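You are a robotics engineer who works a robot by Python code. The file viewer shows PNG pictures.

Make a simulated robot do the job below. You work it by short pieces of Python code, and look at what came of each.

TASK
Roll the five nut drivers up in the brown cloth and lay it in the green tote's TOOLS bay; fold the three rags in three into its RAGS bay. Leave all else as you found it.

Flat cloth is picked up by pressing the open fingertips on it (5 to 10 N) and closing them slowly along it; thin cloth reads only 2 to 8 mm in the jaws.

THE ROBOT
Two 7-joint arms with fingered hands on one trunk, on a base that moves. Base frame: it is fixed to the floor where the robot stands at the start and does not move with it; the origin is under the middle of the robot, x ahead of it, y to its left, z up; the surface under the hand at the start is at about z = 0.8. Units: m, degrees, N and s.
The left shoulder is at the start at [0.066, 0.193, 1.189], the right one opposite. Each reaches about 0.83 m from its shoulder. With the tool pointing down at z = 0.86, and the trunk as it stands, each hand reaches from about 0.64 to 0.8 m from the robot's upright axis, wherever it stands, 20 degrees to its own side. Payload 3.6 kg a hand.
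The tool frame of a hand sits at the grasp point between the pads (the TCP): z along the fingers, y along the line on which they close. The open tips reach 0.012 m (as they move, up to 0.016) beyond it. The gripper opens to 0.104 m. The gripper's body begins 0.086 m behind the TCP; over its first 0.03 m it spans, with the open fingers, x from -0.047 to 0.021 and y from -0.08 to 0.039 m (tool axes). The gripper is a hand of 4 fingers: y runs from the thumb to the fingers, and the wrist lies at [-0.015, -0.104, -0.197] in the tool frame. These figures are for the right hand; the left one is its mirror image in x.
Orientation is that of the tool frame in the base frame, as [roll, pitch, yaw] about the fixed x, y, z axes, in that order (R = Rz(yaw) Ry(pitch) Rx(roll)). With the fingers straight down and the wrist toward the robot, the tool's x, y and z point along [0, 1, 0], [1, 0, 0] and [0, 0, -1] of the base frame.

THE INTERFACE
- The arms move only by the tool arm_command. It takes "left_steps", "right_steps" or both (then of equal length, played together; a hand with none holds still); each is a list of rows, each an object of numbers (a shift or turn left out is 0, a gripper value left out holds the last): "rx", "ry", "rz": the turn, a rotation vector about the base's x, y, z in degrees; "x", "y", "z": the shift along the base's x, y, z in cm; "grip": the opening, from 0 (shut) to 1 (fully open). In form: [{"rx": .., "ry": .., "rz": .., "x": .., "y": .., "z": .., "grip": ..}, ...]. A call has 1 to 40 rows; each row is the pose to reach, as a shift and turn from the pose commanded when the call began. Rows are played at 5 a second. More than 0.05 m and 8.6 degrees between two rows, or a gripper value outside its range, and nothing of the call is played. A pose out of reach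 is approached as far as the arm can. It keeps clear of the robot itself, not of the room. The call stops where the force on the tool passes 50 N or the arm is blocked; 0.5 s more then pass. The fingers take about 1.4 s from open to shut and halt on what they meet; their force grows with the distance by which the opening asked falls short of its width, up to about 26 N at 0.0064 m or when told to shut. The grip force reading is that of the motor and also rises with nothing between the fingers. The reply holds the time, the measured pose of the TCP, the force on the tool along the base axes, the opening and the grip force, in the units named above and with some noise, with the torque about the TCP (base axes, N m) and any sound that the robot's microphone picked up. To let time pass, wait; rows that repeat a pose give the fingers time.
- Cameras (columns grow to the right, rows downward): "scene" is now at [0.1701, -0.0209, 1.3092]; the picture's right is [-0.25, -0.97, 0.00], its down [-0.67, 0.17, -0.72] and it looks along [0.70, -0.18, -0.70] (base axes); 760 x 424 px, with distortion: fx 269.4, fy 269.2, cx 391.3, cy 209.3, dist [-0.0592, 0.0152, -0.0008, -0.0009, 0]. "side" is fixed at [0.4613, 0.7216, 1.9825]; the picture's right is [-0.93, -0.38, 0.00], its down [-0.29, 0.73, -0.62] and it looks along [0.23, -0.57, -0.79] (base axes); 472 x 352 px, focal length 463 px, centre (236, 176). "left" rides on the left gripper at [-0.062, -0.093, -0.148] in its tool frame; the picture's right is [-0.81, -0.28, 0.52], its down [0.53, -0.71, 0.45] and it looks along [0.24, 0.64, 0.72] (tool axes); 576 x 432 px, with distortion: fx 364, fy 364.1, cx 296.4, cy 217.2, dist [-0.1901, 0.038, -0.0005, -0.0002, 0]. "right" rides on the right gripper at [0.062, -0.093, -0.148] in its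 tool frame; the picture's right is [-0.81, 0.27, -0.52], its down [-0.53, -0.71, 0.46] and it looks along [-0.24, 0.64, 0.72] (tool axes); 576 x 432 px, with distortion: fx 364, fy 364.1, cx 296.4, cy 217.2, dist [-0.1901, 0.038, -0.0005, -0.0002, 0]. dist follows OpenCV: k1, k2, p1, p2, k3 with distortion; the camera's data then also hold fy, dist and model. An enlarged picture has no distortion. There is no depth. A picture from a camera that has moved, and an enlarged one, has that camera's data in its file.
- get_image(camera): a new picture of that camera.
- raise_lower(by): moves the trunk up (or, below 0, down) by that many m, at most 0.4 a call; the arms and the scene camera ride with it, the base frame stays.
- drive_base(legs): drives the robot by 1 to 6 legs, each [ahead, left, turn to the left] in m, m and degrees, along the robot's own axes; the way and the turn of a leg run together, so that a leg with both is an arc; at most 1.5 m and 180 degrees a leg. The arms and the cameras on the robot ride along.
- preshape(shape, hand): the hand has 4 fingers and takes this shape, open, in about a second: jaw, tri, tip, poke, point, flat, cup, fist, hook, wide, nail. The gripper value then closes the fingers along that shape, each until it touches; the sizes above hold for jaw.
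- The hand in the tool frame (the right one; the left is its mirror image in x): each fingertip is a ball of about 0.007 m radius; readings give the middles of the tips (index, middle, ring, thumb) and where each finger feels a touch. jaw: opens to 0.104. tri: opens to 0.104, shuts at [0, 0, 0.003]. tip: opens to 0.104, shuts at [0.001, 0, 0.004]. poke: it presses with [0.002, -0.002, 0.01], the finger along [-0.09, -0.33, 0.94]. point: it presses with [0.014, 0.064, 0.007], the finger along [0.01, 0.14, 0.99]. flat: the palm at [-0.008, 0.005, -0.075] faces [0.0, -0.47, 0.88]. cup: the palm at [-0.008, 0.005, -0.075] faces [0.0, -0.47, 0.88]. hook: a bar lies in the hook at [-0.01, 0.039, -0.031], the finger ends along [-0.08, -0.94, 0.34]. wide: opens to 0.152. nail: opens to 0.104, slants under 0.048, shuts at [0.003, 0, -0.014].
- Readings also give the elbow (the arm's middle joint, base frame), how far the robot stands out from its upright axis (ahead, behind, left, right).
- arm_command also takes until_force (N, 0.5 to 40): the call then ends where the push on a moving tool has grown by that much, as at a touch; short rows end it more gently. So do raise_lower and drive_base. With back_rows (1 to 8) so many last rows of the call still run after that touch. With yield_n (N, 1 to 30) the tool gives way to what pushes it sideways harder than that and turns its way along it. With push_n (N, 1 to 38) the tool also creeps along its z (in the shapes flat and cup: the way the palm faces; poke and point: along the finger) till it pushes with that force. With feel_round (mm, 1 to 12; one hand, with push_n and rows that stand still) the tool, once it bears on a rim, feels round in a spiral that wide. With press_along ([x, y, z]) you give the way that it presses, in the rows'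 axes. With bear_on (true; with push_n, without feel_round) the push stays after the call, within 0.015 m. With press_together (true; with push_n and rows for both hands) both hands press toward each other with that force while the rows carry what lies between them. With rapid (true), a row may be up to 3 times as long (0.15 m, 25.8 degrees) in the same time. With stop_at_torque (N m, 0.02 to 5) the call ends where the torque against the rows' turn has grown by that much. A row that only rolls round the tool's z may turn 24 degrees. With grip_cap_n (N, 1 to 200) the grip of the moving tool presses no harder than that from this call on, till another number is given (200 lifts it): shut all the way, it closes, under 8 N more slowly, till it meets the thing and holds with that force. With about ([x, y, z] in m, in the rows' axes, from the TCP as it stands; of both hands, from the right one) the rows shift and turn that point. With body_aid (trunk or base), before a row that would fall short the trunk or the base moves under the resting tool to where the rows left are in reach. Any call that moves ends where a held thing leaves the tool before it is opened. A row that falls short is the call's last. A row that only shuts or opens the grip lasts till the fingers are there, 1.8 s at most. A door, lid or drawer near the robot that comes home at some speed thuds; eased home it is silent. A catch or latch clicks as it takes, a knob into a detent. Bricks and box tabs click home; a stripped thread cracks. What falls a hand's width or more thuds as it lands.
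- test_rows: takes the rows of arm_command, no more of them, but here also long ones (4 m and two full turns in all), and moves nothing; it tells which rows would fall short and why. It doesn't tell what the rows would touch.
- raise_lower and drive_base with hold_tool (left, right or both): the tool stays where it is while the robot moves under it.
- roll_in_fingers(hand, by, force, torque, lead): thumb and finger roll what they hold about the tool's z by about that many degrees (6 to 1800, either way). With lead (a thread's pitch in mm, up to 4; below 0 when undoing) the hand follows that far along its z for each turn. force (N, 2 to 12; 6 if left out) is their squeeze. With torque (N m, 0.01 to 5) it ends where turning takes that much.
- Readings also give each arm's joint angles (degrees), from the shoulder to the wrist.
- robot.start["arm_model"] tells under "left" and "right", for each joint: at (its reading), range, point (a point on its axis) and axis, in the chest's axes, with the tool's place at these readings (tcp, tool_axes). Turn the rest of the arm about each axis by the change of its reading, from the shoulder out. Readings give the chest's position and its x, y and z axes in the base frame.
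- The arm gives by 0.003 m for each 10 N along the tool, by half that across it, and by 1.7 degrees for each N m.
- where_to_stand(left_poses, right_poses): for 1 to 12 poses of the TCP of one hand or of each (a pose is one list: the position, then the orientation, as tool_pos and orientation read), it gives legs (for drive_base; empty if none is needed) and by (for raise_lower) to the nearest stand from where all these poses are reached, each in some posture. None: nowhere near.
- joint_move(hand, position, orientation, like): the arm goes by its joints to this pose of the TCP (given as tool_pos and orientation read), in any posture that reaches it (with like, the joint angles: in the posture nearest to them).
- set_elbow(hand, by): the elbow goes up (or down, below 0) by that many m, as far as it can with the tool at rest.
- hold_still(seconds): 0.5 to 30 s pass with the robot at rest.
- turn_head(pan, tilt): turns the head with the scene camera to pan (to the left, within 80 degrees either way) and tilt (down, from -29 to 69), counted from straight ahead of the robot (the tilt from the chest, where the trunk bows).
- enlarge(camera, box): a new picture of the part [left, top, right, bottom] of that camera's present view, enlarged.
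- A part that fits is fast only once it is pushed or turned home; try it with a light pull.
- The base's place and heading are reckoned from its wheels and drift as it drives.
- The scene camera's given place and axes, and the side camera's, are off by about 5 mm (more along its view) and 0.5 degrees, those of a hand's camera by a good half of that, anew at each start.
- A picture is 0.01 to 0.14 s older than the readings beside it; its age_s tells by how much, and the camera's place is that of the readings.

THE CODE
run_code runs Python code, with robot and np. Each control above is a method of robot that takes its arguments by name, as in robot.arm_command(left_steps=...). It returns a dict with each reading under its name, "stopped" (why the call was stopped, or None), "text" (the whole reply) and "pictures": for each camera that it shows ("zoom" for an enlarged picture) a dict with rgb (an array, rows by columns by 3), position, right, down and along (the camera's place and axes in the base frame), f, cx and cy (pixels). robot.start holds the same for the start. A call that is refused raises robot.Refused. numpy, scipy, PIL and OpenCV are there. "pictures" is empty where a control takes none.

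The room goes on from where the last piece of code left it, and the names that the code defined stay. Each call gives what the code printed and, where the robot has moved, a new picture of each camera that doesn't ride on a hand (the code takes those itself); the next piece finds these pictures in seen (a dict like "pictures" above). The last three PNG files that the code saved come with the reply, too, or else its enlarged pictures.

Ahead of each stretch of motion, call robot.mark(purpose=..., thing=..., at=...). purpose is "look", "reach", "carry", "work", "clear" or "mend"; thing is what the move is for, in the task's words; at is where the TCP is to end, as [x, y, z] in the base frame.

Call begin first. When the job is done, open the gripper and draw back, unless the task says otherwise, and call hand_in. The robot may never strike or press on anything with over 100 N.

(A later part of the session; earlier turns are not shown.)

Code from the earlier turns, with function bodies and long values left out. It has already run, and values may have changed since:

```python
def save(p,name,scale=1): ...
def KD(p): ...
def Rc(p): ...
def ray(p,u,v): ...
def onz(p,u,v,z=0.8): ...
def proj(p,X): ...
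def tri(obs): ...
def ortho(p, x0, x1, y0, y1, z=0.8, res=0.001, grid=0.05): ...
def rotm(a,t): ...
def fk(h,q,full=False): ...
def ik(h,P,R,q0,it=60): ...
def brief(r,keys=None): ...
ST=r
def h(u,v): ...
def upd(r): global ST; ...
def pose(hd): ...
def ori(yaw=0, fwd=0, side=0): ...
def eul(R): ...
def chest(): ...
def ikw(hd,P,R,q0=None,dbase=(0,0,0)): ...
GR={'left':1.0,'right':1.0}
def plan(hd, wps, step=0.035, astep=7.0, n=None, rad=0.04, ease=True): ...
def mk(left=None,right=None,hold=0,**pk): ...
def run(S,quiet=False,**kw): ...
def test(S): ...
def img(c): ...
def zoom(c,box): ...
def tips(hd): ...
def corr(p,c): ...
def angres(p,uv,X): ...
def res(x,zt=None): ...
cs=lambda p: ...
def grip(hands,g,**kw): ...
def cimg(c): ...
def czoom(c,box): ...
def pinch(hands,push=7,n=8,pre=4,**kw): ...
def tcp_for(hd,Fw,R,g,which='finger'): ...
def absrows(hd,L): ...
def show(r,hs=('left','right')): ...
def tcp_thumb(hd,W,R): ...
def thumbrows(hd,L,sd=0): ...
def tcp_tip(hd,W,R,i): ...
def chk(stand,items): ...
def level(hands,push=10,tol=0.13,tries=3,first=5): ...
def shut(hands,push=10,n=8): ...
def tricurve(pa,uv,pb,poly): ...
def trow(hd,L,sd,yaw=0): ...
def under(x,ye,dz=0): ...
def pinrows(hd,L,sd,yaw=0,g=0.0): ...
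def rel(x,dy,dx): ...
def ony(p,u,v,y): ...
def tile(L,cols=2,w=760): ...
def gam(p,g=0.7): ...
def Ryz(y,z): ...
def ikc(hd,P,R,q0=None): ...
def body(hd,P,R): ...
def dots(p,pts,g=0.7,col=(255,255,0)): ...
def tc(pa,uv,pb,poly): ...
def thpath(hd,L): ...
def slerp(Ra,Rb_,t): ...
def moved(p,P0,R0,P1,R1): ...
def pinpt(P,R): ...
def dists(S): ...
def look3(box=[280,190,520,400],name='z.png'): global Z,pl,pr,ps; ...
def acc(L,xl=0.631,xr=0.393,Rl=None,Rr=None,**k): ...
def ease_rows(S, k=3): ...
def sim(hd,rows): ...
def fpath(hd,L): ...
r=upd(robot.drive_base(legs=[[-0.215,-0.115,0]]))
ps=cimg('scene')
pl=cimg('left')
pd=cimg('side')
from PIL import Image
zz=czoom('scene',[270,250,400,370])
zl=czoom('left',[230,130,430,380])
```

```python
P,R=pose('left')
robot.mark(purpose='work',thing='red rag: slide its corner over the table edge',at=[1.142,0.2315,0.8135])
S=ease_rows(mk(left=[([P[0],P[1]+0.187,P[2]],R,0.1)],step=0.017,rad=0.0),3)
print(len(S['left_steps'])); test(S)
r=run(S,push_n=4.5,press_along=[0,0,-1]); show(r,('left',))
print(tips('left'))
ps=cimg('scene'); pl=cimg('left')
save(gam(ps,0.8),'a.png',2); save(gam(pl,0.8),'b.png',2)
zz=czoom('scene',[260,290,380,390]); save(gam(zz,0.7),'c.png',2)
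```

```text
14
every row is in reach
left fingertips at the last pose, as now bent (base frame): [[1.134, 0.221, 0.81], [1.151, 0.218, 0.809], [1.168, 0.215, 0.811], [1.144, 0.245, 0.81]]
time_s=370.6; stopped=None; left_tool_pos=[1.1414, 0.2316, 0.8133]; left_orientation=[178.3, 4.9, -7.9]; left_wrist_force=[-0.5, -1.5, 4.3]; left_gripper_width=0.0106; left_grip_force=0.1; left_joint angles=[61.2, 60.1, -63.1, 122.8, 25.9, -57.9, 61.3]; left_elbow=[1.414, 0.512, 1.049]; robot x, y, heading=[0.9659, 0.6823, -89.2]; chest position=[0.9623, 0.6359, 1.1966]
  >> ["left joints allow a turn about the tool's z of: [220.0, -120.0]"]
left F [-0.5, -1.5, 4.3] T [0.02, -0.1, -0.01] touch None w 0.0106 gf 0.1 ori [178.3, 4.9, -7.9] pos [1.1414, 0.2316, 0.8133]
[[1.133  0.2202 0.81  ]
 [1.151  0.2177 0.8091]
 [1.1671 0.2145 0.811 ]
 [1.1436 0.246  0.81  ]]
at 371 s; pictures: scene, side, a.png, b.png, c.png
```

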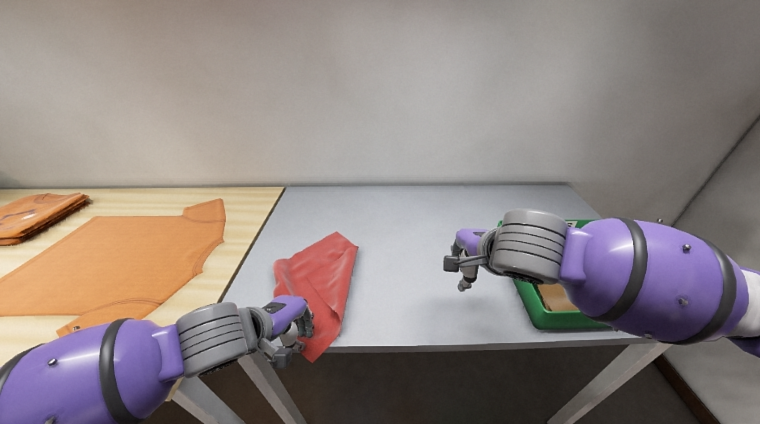

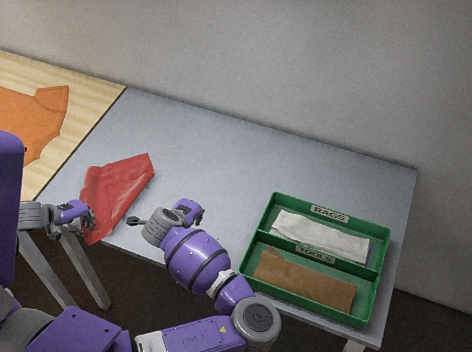

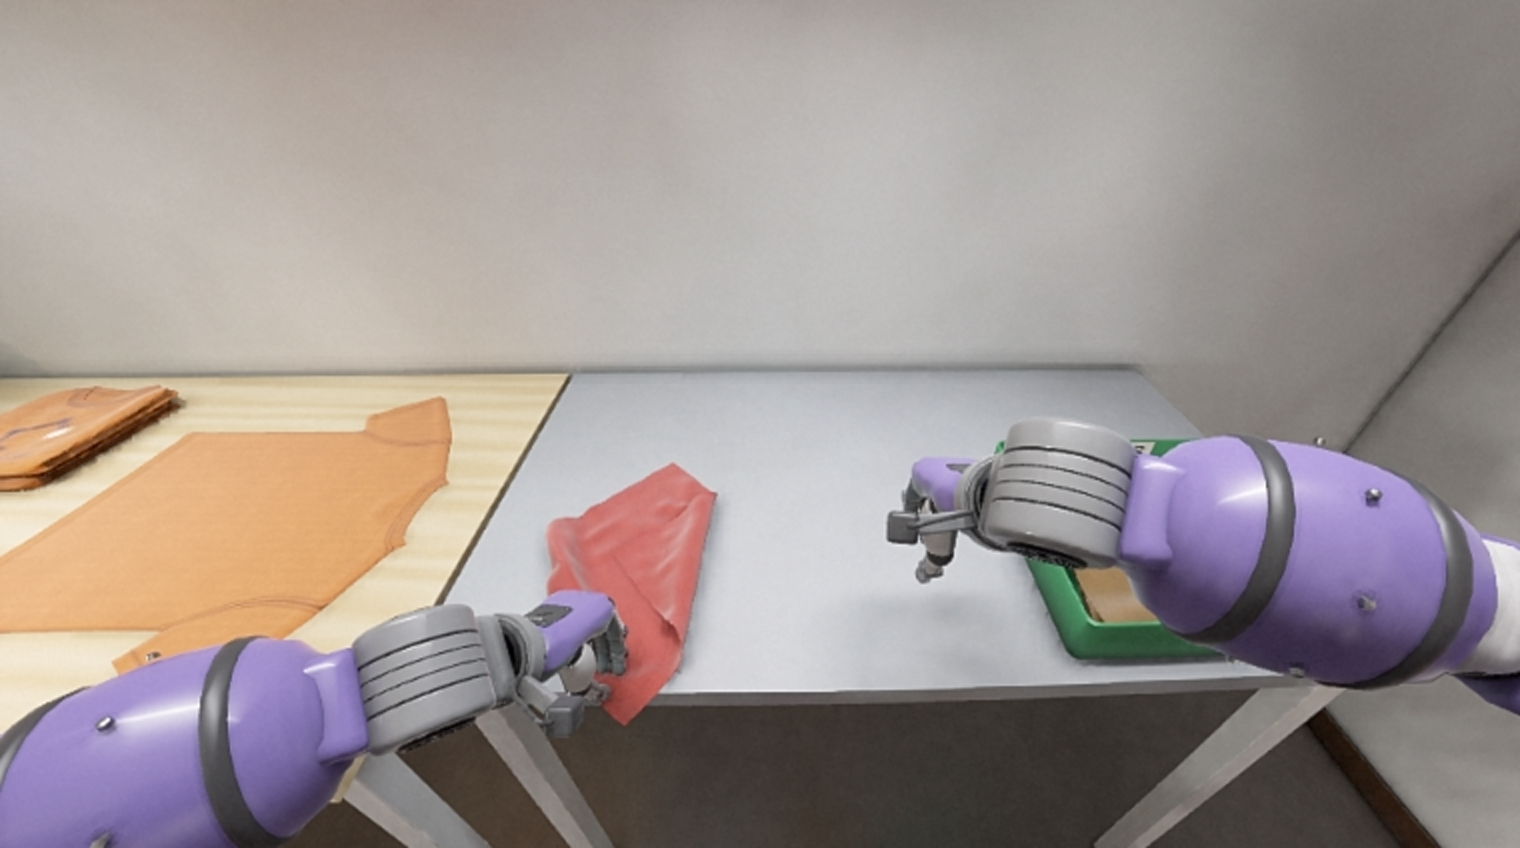

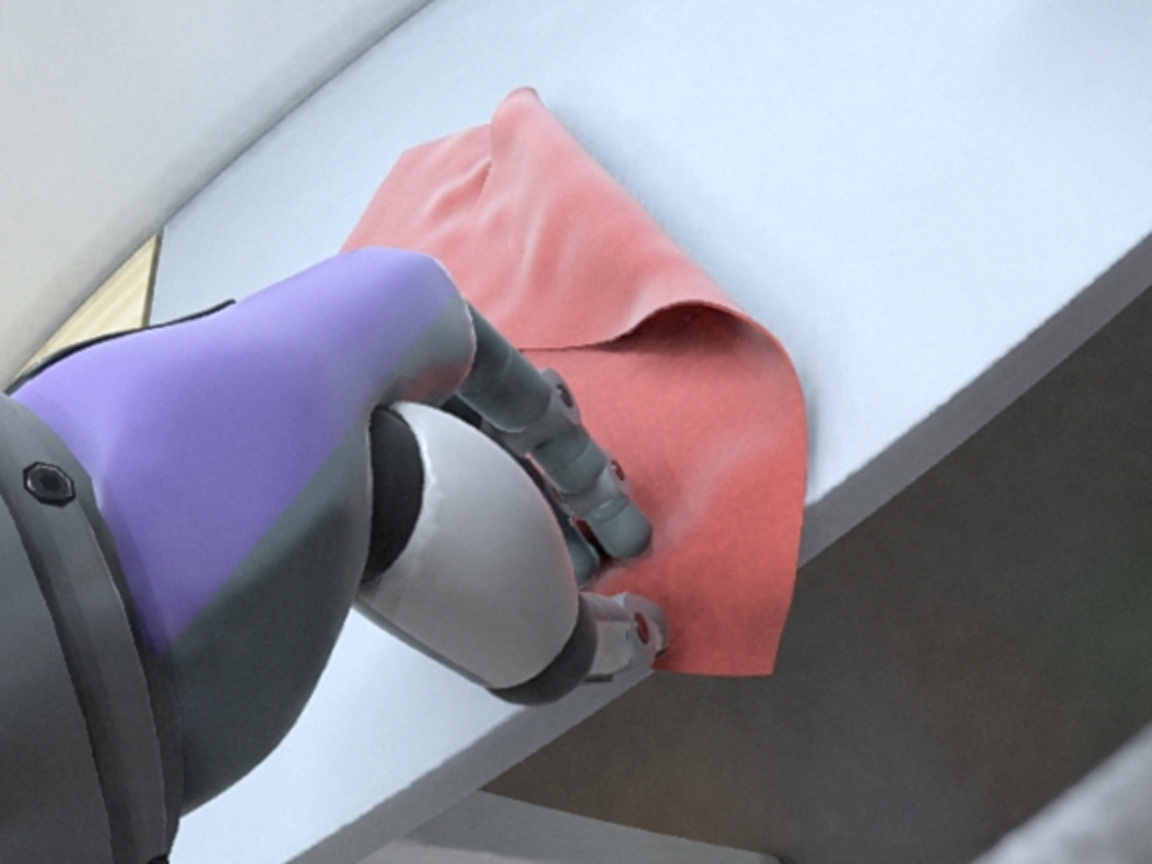

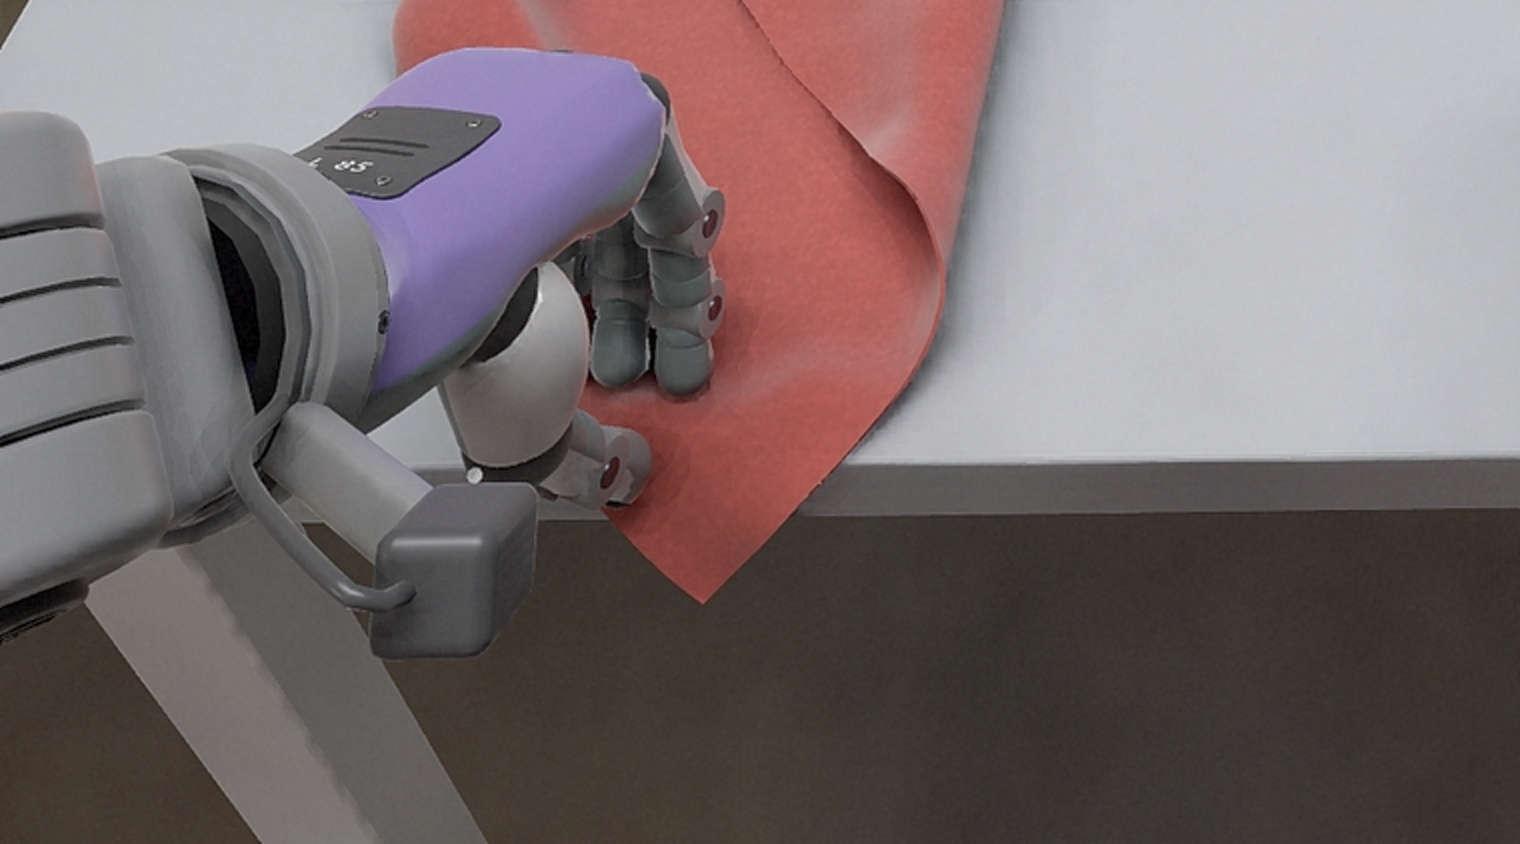

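```python
A,e=tri([(pl,773/2,674/2),(zz,703/2,604/2)]);print('A',A,e)
print('A on z',onz(pl,773/2,674/2,0.80),onz(zz,703/2,604/2,0.80))
for u,v in [(850,463),(1100,460),(420,465)]: print('edge s',onz(zz,u/2,v/2,0.8))
for u,v in [(808,505),(1000,360),(600,688),(400,790)]: print('edge l',onz(pl,u/2,v/2,0.8))
print('AB',onz(zz,850/2,455/2,0.803),onz(zz,900/2,395/2,0.806),'AD',onz(zz,603/2,513/2,0.80),onz(pl,655/2,670/2,0.80))
print([ (j['range']) for j in robot.start['arm_model']['left']['joints']] if 'joints' in robot.start['arm_model']['left'] else robot.start['arm_model']['left'].keys())
for yaw in (0,15,25,35,45):
  for sd in (0,-10,10):
    R=ori(yaw,55,sd);P=tcp_for('left',[1.125,0.258,0.765],R,0.55,'thumb')
    print(yaw,sd,ikc('left',P,R),body('left',P,R))
```

```text
A [1.1225 0.2646 0.7816] [0.0001, 0.0001]
A on z [1.1211 0.2714 0.8   ] [1.1172 0.2727 0.8   ]
edge s [1.0896 0.24   0.8   ]
edge s [1.0287 0.2387 0.8   ]
edge s [1.1944 0.2416 0.8   ]
edge l [1.0907 0.2404 0.8   ]
edge l [1.0282 0.2399 0.8   ]
edge l [1.1598 0.2497 0.8   ]
edge l [1.2251 0.2437 0.8   ]
AB [1.0892 0.2396 0.803 ] [1.0791 0.2262 0.806 ] AD [1.1464 0.2525 0.8   ] [1.145  0.2539 0.8   ]
dict_keys(['at', 'range', 'point', 'axis', 'slides', 'tcp', 'tool_axes'])
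0 0 (array([ 27.,  45., -60., 109., -82., -61., 114.]), np.float64(0.0), array([1.357, 0.608, 0.948])) {'wrist': array([1.14 , 0.461, 0.824]), 'cam': array([1.063, 0.415, 0.805])}
0 -10 (array([ 21.,  47., -51., 107., -90., -49., 129.]), np.float64(0.0001), array([1.366, 0.626, 0.956])) {'wrist': array([1.175, 0.456, 0.82 ]), 'cam': array([1.09 , 0.422, 0.809])}
0 10 (array([ 31.,  41., -66., 108., -77., -73., 103.]), np.float64(0.0001), array([1.339, 0.589, 0.936])) {'wrist': array([1.105, 0.461, 0.823]), 'cam': array([1.038, 0.404, 0.797])}
15 0 (array([ 32.,  38., -66., 107., -75., -80., 106.]), np.float64(0.0001), array([1.325, 0.588, 0.926])) {'wrist': array([1.087, 0.458, 0.824]), 'cam': array([1.025, 0.393, 0.805])}
15 -10 (array([ 27.,  41., -60., 108., -80., -68., 117.]), np.float64(0.0), array([1.343, 0.608, 0.937])) {'wrist': array([1.121, 0.462, 0.82 ]), 'cam': array([1.049, 0.407, 0.809])}
15 10 (array([ 36.,  33., -71., 104., -72., -91.,  98.]), np.float64(0.0001), array([1.302, 0.565, 0.916])) {'wrist': array([1.053, 0.449, 0.823]), 'cam': array([1.003, 0.376, 0.797])}
25 0 (array([ 35.,  32., -68., 104., -72., -91., 103.]), np.float64(0.0001), array([1.299, 0.571, 0.914])) {'wrist': array([1.053, 0.448, 0.824]), 'cam': array([1.003, 0.374, 0.805])}
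25 -10 (array([ 30.,  37., -64., 106., -76., -80., 112.]), np.float64(0.0002), array([1.32 , 0.595, 0.923])) {'wrist': array([1.086, 0.459, 0.82 ]), 'cam': array([1.024, 0.392, 0.809])}
25 10 (array([  40.,   27.,  -72.,  100.,  -69., -101.,   96.]), np.float64(0.0), array([1.274, 0.547, 0.907])) {'wrist': array([1.021, 0.433, 0.823]), 'cam': array([0.984, 0.353, 0.797])}
35 0 (array([  38.,   27.,  -70.,  100.,  -70., -102.,  101.]), np.float64(0.0001), array([1.271, 0.553, 0.905])) {'wrist': array([1.021, 0.433, 0.824]), 'cam': array([0.984, 0.351, 0.805])}
35 -10 (array([ 33.,  31., -66., 103., -74., -91., 108.]), np.float64(0.0001), array([1.295, 0.579, 0.91 ])) {'wrist': array([1.052, 0.449, 0.82 ]), 'cam': array([1.003, 0.372, 0.809])}
35 10 (array([  43.,   22.,  -73.,   95.,  -66., -111.,   95.]), np.float64(0.0), array([1.246, 0.527, 0.903])) {'wrist': array([0.992, 0.413, 0.823]), 'cam': array([0.97 , 0.327, 0.797])}
45 0 (array([  42.,   21.,  -71.,   95.,  -67., -111.,  100.]), np.float64(0.0), array([1.243, 0.534, 0.9  ])) {'wrist': array([0.992, 0.412, 0.824]), 'cam': array([0.97 , 0.325, 0.805])}
45 -10 (array([  36.,   26.,  -68.,   99.,  -71., -102.,  106.]), np.float64(0.0001), array([1.267, 0.561, 0.901])) {'wrist': array([1.02 , 0.433, 0.82 ]), 'cam': array([0.985, 0.349, 0.809])}
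45 10 (array([  41.,   15.,  -66.,   88.,  -69., -115.,   92.]), np.float64(0.0001), array([1.209, 0.53 , 0.893])) {'wrist': array([0.968, 0.387, 0.823]), 'cam': array([0.96 , 0.299, 0.797])}
at 371 s; pictures: none, as the robot has not moved
```

```python
P,R=pose('left')
YAW=25
Ra=ori(YAW,47,0);Wa=[1.124,0.304,0.778]
Pa=tcp_for('left',Wa,Ra,0.46,'thumb')
robot.mark(purpose='reach',thing='red rag corner at the table edge',at=[float(v) for v in Pa])
pre=absrows('left',[(P+[0,0.003,0],R,0.1),(P+[0,0.0065,0],R,0.1),(P+[0,0.0075,0.002],R,0.1),(P+[0,0.008,0.009],R,0.1)])
# continue from the lifted point
mid=[]
N=11
for i in range(1,N+1):
    t=i/N;s=t*t*(3-2*t)*0.6+t*0.4
    Ri=slerp(R,Ra,s);g=0.1+(0.46-0.1)*s
    W0=tips('left')[3]+[0,0.008,0.009]
    # thumb arc: up and back first, then down
    b0,b1,b2,b3=W0,W0+[0,0.01,0.025],np.array(Wa)+[0,0.012,0.05],np.array(Wa)
    W=(1-s)**3*b0+3*(1-s)**2*s*b1+3*(1-s)*s*s*b2+s**3*b3
    mid.append((tcp_for('left',W,Ri,g,'thumb'),Ri,g))
    F=mid[-1][0]+Ri@np.array([0.011,g*0.052+0.007,0.004])
    print(np.round(W,3),np.round(F,3))
S={'left_steps':pre+absrows('left',mid)}
test(S);print(sim('left',S['left_steps']))
```

```text
[1.143 0.256 0.822] [1.152 0.228 0.822]
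[1.143 0.26  0.827] [1.152 0.23  0.829]
[1.141 0.266 0.83 ] [1.152 0.233 0.835]
[1.139 0.274 0.831] [1.151 0.239 0.84 ]
[1.136 0.283 0.829] [1.15  0.246 0.843]
[1.132 0.292 0.824] [1.15  0.253 0.843]
[1.129 0.299 0.816] [1.149 0.26  0.842]
[1.126 0.304 0.806] [1.149 0.266 0.838]
[1.125 0.306 0.795] [1.15  0.269 0.832]
[1.124 0.305 0.785] [1.151 0.27  0.827]
[1.124 0.304 0.778] [1.152 0.27  0.823]
every row is in reach
left fingertips at the last pose, as now bent (base frame): [[1.132, 0.275, 0.807], [1.148, 0.281, 0.807], [1.162, 0.291, 0.81], [1.13, 0.293, 0.789]]
[[ 61.  60. -63. 123.  26. -58.  62.   0.]
 [ 60.  61. -63. 124.  25. -58.  62.   0.]
 [ 61.  61. -63. 124.  25. -58.  62.   0.]
 [ 61.  61. -63. 125.  26. -59.  62.   0.]
 [ 59.  62. -62. 128.  21. -61.  66.   0.]
 [ 57.  62. -62. 131.  14. -64.  70.   0.]
 [ 54.  61. -62. 133.   5. -68.  75.   0.]
 [ 51.  59. -63. 136.  -6. -74.  80.   0.]
 [ 47.  56. -65. 137. -18. -80.  83.   0.]
 [ 43.  53. -68. 136. -30. -85.  86.   0.]
 [ 40.  49. -70. 133. -41. -89.  88.   0.]
 [ 38.  45. -72. 129. -50. -92.  91.   0.]
 [ 36.  42. -74. 124. -57. -95.  94.   0.]
 [ 36.  39. -74. 120. -62. -97.  97.   0.]
 [ 35.  37. -75. 116. -65. -98.  99.   0.]]
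at 371 s; pictures: scene, side
```

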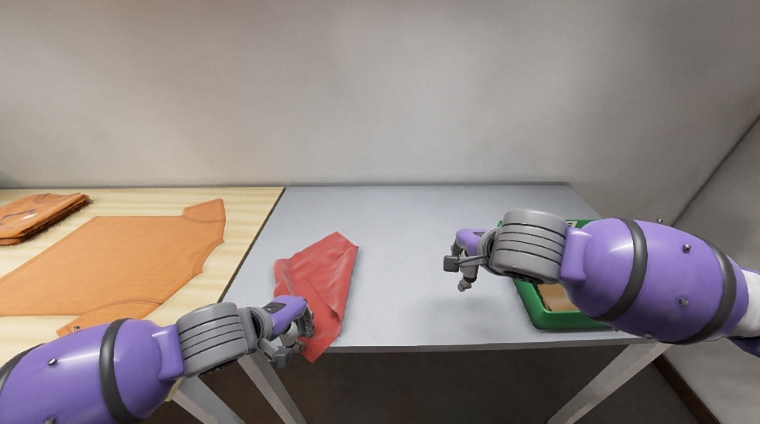

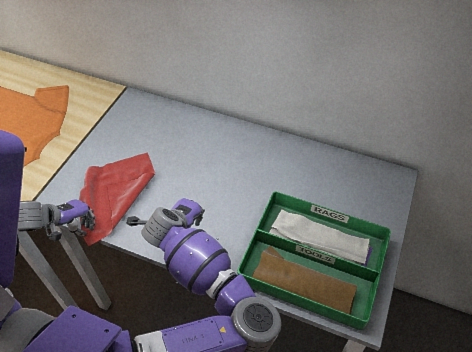

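```python
r=run(S,grip_cap_n=12); show(r,('left',)); print(tips('left'))
ps=cimg('scene'); pl=cimg('left')
save(gam(pl,0.8),'b.png',2)
zz=czoom('scene',[260,290,380,390]); save(gam(zz,0.7),'c.png',2)
```

```text
time_s=375.2; stopped=None; left_tool_pos=[1.1325, 0.2871, 0.8005]; left_orientation=[133.0, 0.1, 24.7]; left_wrist_force=[-3.0, -2.0, -0.5]; left_gripper_width=0.0458; left_grip_force=0.0; left_joint angles=[34.6, 37.4, -74.2, 115.8, -65.2, -97.4, 99.2]; left_elbow=[1.323, 0.577, 0.927]; robot x, y, heading=[0.9659, 0.6823, -89.2]; chest position=[0.9625, 0.6359, 1.1972]
  >> ["left joints allow a turn about the tool's z of: [300.0, -140.0]"]
left F [-3.0, -2.0, -0.5] T [0.02, -0.18, 0.49] touch None w 0.0458 gf 0.0 ori [133.0, 0.1, 24.7] pos [1.1325, 0.2871, 0.8005]
[[1.1374 0.2634 0.8206]
 [1.1531 0.2687 0.8195]
 [1.1672 0.2794 0.8241]
 [1.1244 0.3045 0.7749]]
at 375 s; pictures: scene, side, b.png, c.png
```

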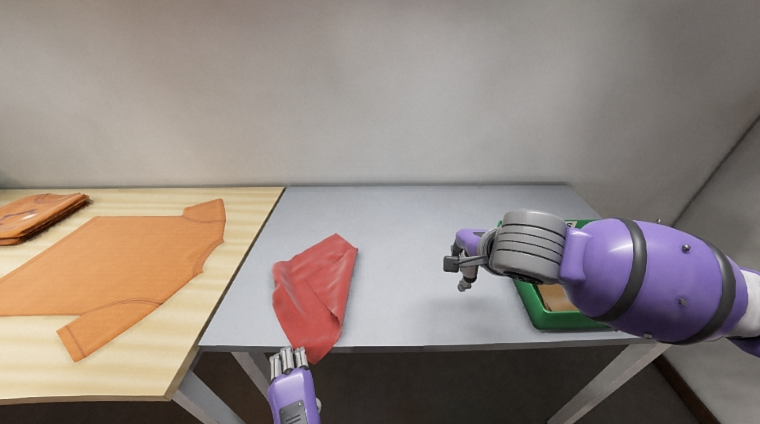

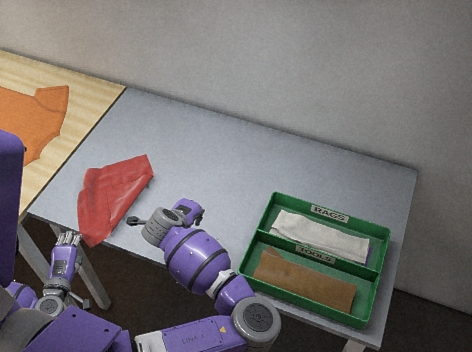

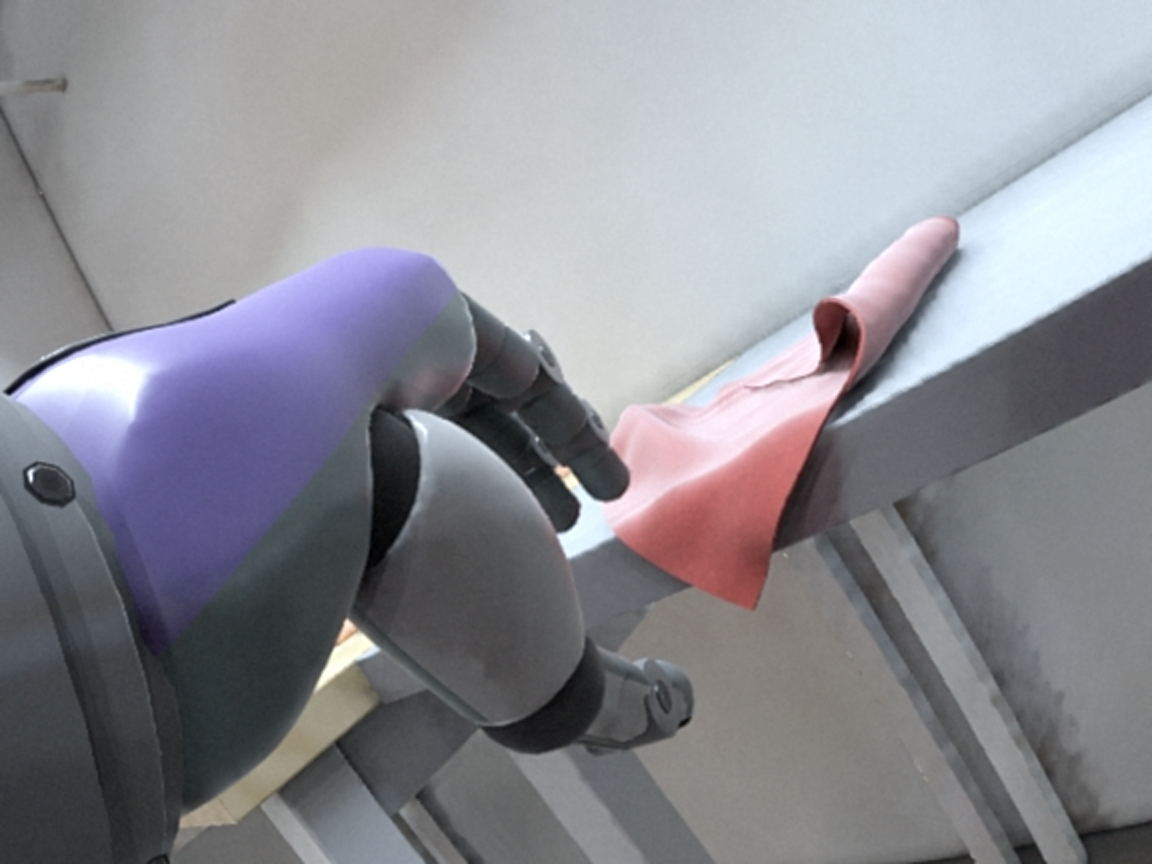

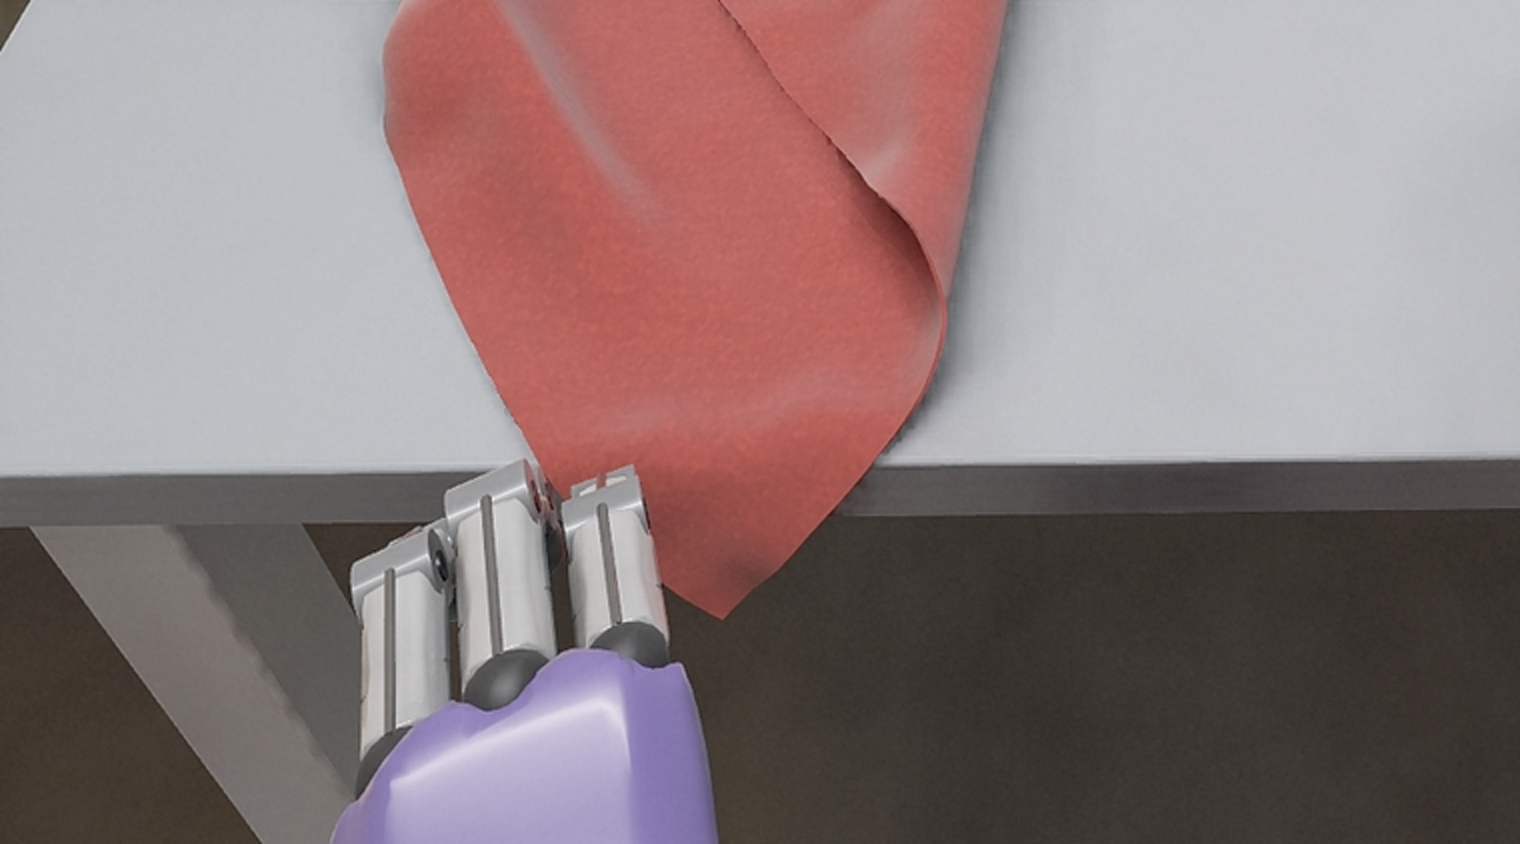

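```python
A,e=tri([(pl,755/2,609/2),(zz,722/2,618/2)]);print('A',A,e)
print('AB at edge',onz(zz,875/2,465/2,0.802),'AD at edge',onz(zz,533/2,460/2,0.802))
for u,v in [(900,463),(1100,462),(420,468)]: print('edge s',onz(zz,u/2,v/2,0.8))
for u,v in [(825,425),(1000,335),(600,547)]: print('edge l',onz(pl,u/2,v/2,0.8), ony(pl,u/2,v/2,0.24))
print('under edge',ony(pl,900/2,505/2,0.24))
```

```text
A [1.1212 0.2607 0.7665] [0.0007, 0.0007]
AB at edge [1.0832 0.2412 0.802 ] AD at edge [1.1667 0.2409 0.802 ]
edge s [1.0776 0.2397 0.8   ]
edge s [1.0288 0.2389 0.8   ]
edge s [1.1944 0.2421 0.8   ]
edge l [1.0823 0.2429 0.8   ] [1.0835 0.24   0.7994]
edge l [1.0331 0.2457 0.8   ] [1.034  0.24   0.7988]
edge l [1.1618 0.2538 0.8   ] [1.1747 0.24   0.7971]
under edge [1.0774 0.24   0.771 ]
at 375 s; pictures: none, as the robot has not moved
```

```python
L=[(1.123,0.299,0.769,50,0.54),(1.122,0.287,0.759,53,0.62),(1.122,0.271,0.755,55,0.66),(1.122,0.256,0.755,55,0.66),(1.122,0.249,0.757,55,0.66),(1.122,0.252,0.767,55,0.60),(1.122,0.256,0.778,55,0.52),(1.122,0.260,0.789,55,0.44),(1.122,0.2615,0.796,55,0.36)]
S={'left_steps':trow('left',L,0,YAW)}
test(S)
robot.mark(purpose='reach',thing='red rag corner at the table edge',at=[1.128,0.250,0.812])
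r=run(S,grip_cap_n=12); show(r,('left',)); print(tips('left'))
ps=cimg('scene'); pl=cimg('left')
save(gam(pl,0.8),'b.png',2)
zz=czoom('scene',[260,290,380,390]); save(gam(zz,0.7),'c.png',2)
```

```text
every row is in reach
left fingertips at the last pose, as now bent (base frame): [[1.131, 0.229, 0.842], [1.147, 0.235, 0.841], [1.161, 0.246, 0.845], [1.121, 0.265, 0.791]]
time_s=377.5; stopped=None; left_tool_pos=[1.1275, 0.2507, 0.8194]; left_orientation=[125.3, -0.2, 25.3]; left_wrist_force=[-3.5, -2.4, -1.1]; left_gripper_width=0.0384; left_grip_force=0.0; left_joint angles=[38.5, 34.2, -73.6, 110.1, -69.5, -96.7, 99.0]; left_elbow=[1.308, 0.557, 0.922]; robot x, y, heading=[0.9659, 0.6823, -89.2]; chest position=[0.9625, 0.6359, 1.1969]
  >> ["left joints allow a turn about the tool's z of: [290.0, -130.0]"]
left F [-3.5, -2.4, -1.1] T [-0.11, -0.16, 0.61] touch None w 0.0384 gf 0.0 ori [125.3, -0.2, 25.3] pos [1.1275, 0.2507, 0.8194]
[[1.1299 0.2309 0.8385]
 [1.1458 0.2383 0.8389]
 [1.159  0.2498 0.8395]
 [1.1223 0.2622 0.7954]]
at 378 s; pictures: scene, side, b.png, c.png
```

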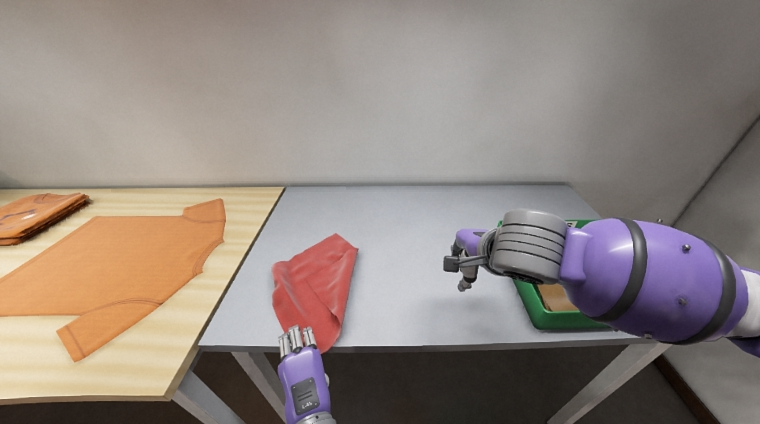

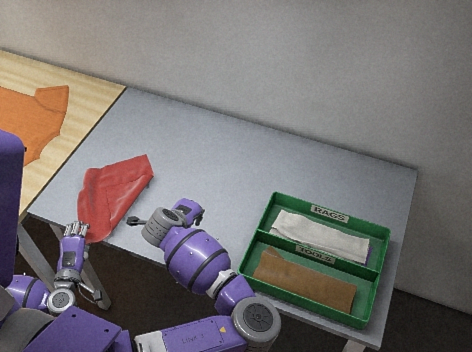

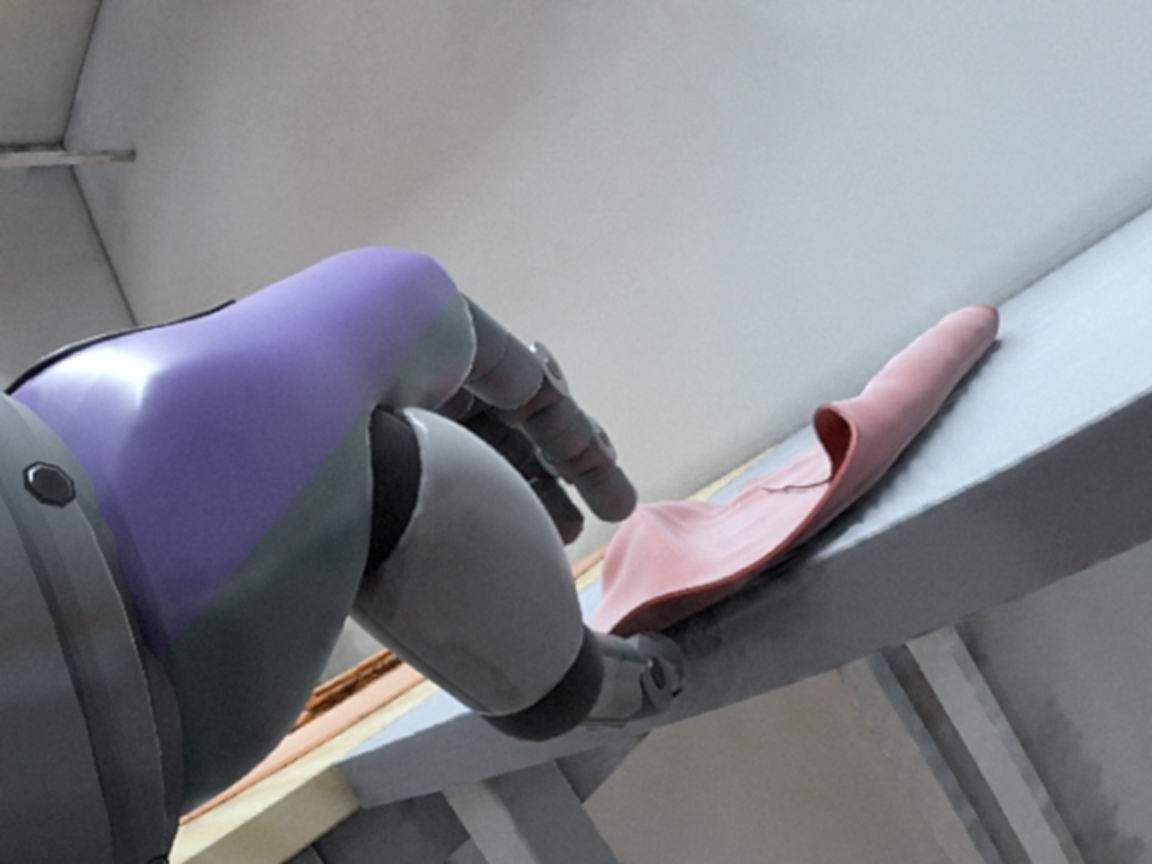

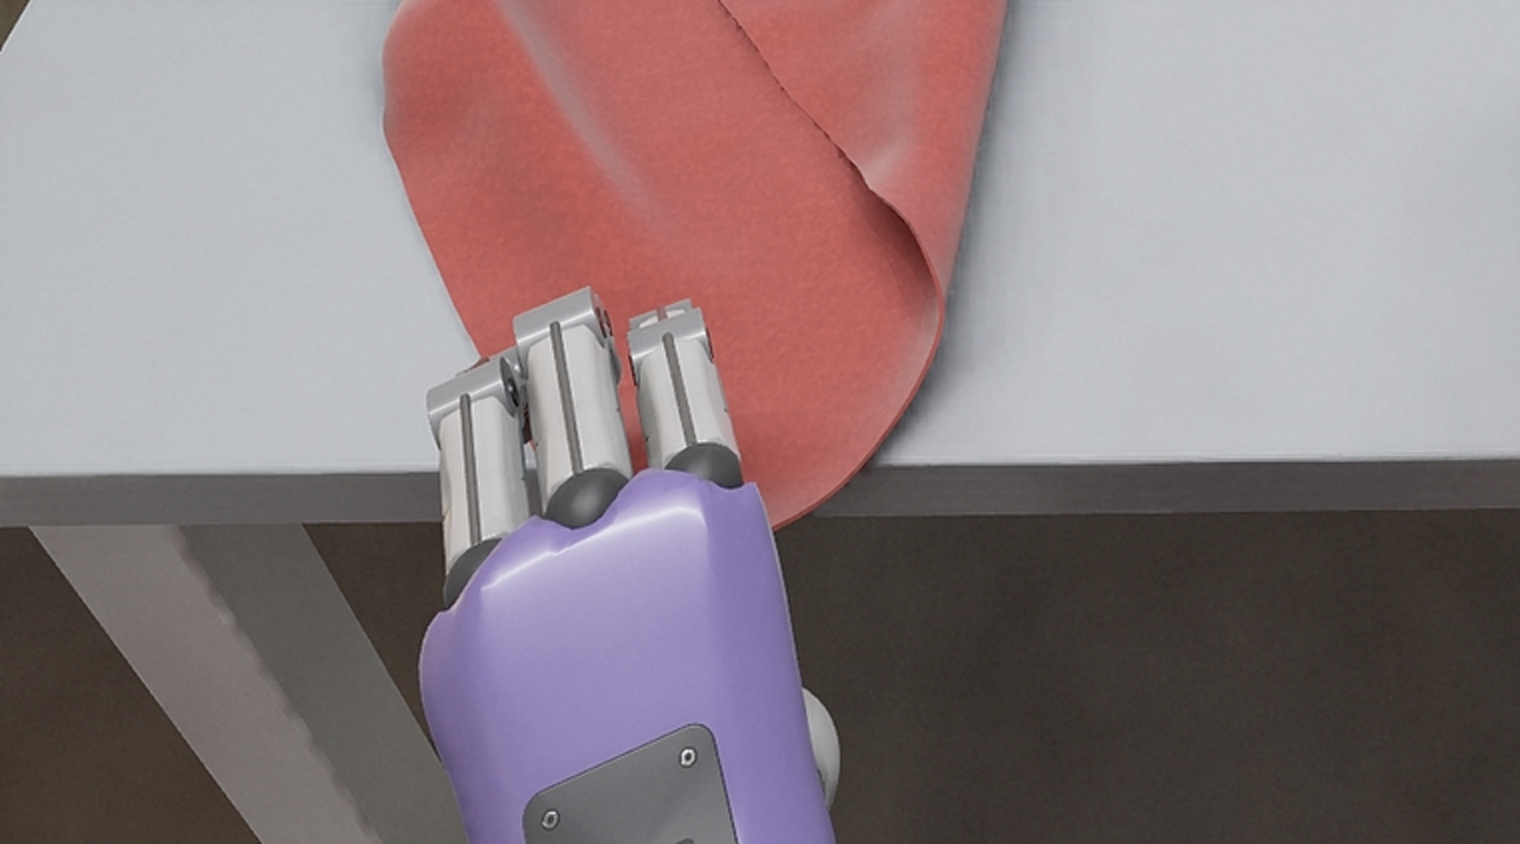

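```python
zl=czoom('left',[270,240,410,370]); save(gam(zl,0.6),'b.png',2)
print(zl['rgb'].shape, proj(zl,tips('left'))*2)
print(proj(zl,[[1.121,0.282,0.803],[1.121,0.278,0.806],[1.122,0.262,0.803],[1.122,0.241,0.8]])*2)
```

```text
(435, 576, 3) [[328.1554  16.3616]
 [167.6901 114.3586]
 [ -1.753  212.1333]
 [464.7167 609.9228]]
[[260.7005 658.4954]
 [272.1448 588.1089]
 [412.7714 516.3671]
 [573.1769 421.919 ]]
at 378 s; pictures: b.png
```

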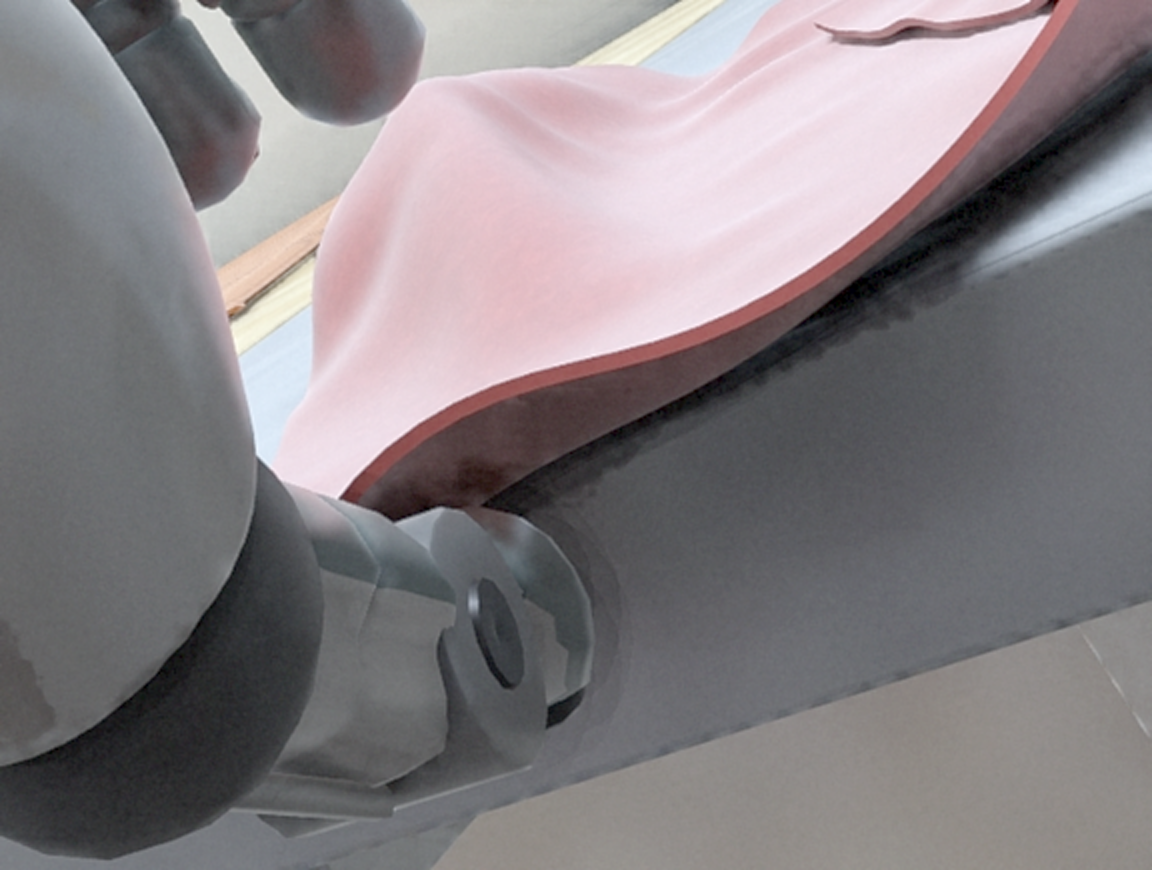

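```python
L=[(1.1225,0.262,0.797,55,0.26),(1.1225,0.2625,0.798,55,0.16),(1.1225,0.263,0.799,55,0.08),(1.1225,0.263,0.7995,55,0.03),(1.1225,0.263,0.800,55,0.0),(1.1225,0.263,0.800,55,0.0),(1.1225,0.263,0.800,55,0.0)]
S={'left_steps':trow('left',L,0,YAW)}
r=run(S,grip_cap_n=12); show(r,('left',)); print(tips('left'))
zl=czoom('left',[250,220,410,370]); save(gam(zl,0.6),'b.png',2)
zz=czoom('scene',[260,290,380,390]); save(gam(zz,0.7),'c.png',2)
print({k:v for k,v in r.items() if 'touch' in k or 'feel' in k})
```

```text
time_s=379.6; stopped=None; left_tool_pos=[1.1228, 0.2615, 0.8074]; left_orientation=[124.9, 0.0, 25.3]; left_wrist_force=[-3.2, -2.3, -0.8]; left_gripper_width=0.0; left_grip_force=11.7; left_joint angles=[37.0, 33.0, -74.6, 107.8, -71.7, -97.4, 101.0]; left_elbow=[1.302, 0.564, 0.917]; robot x, y, heading=[0.9659, 0.6823, -89.2]; chest position=[0.9625, 0.6359, 1.1969]
  >> ["left joints allow a turn about the tool's z of: [290.0, -130.0]"]
left F [-3.2, -2.3, -0.8] T [-0.06, -0.13, 0.55] touch None w 0.0 gf 11.7 ori [124.9, 0.0, 25.3] pos [1.1228, 0.2615, 0.8074]
[[1.1208 0.2529 0.8081]
 [1.1341 0.2629 0.8065]
 [1.1488 0.2737 0.807 ]
 [1.1219 0.2625 0.7984]]
{}
at 380 s; pictures: scene, side, b.png, c.png
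```

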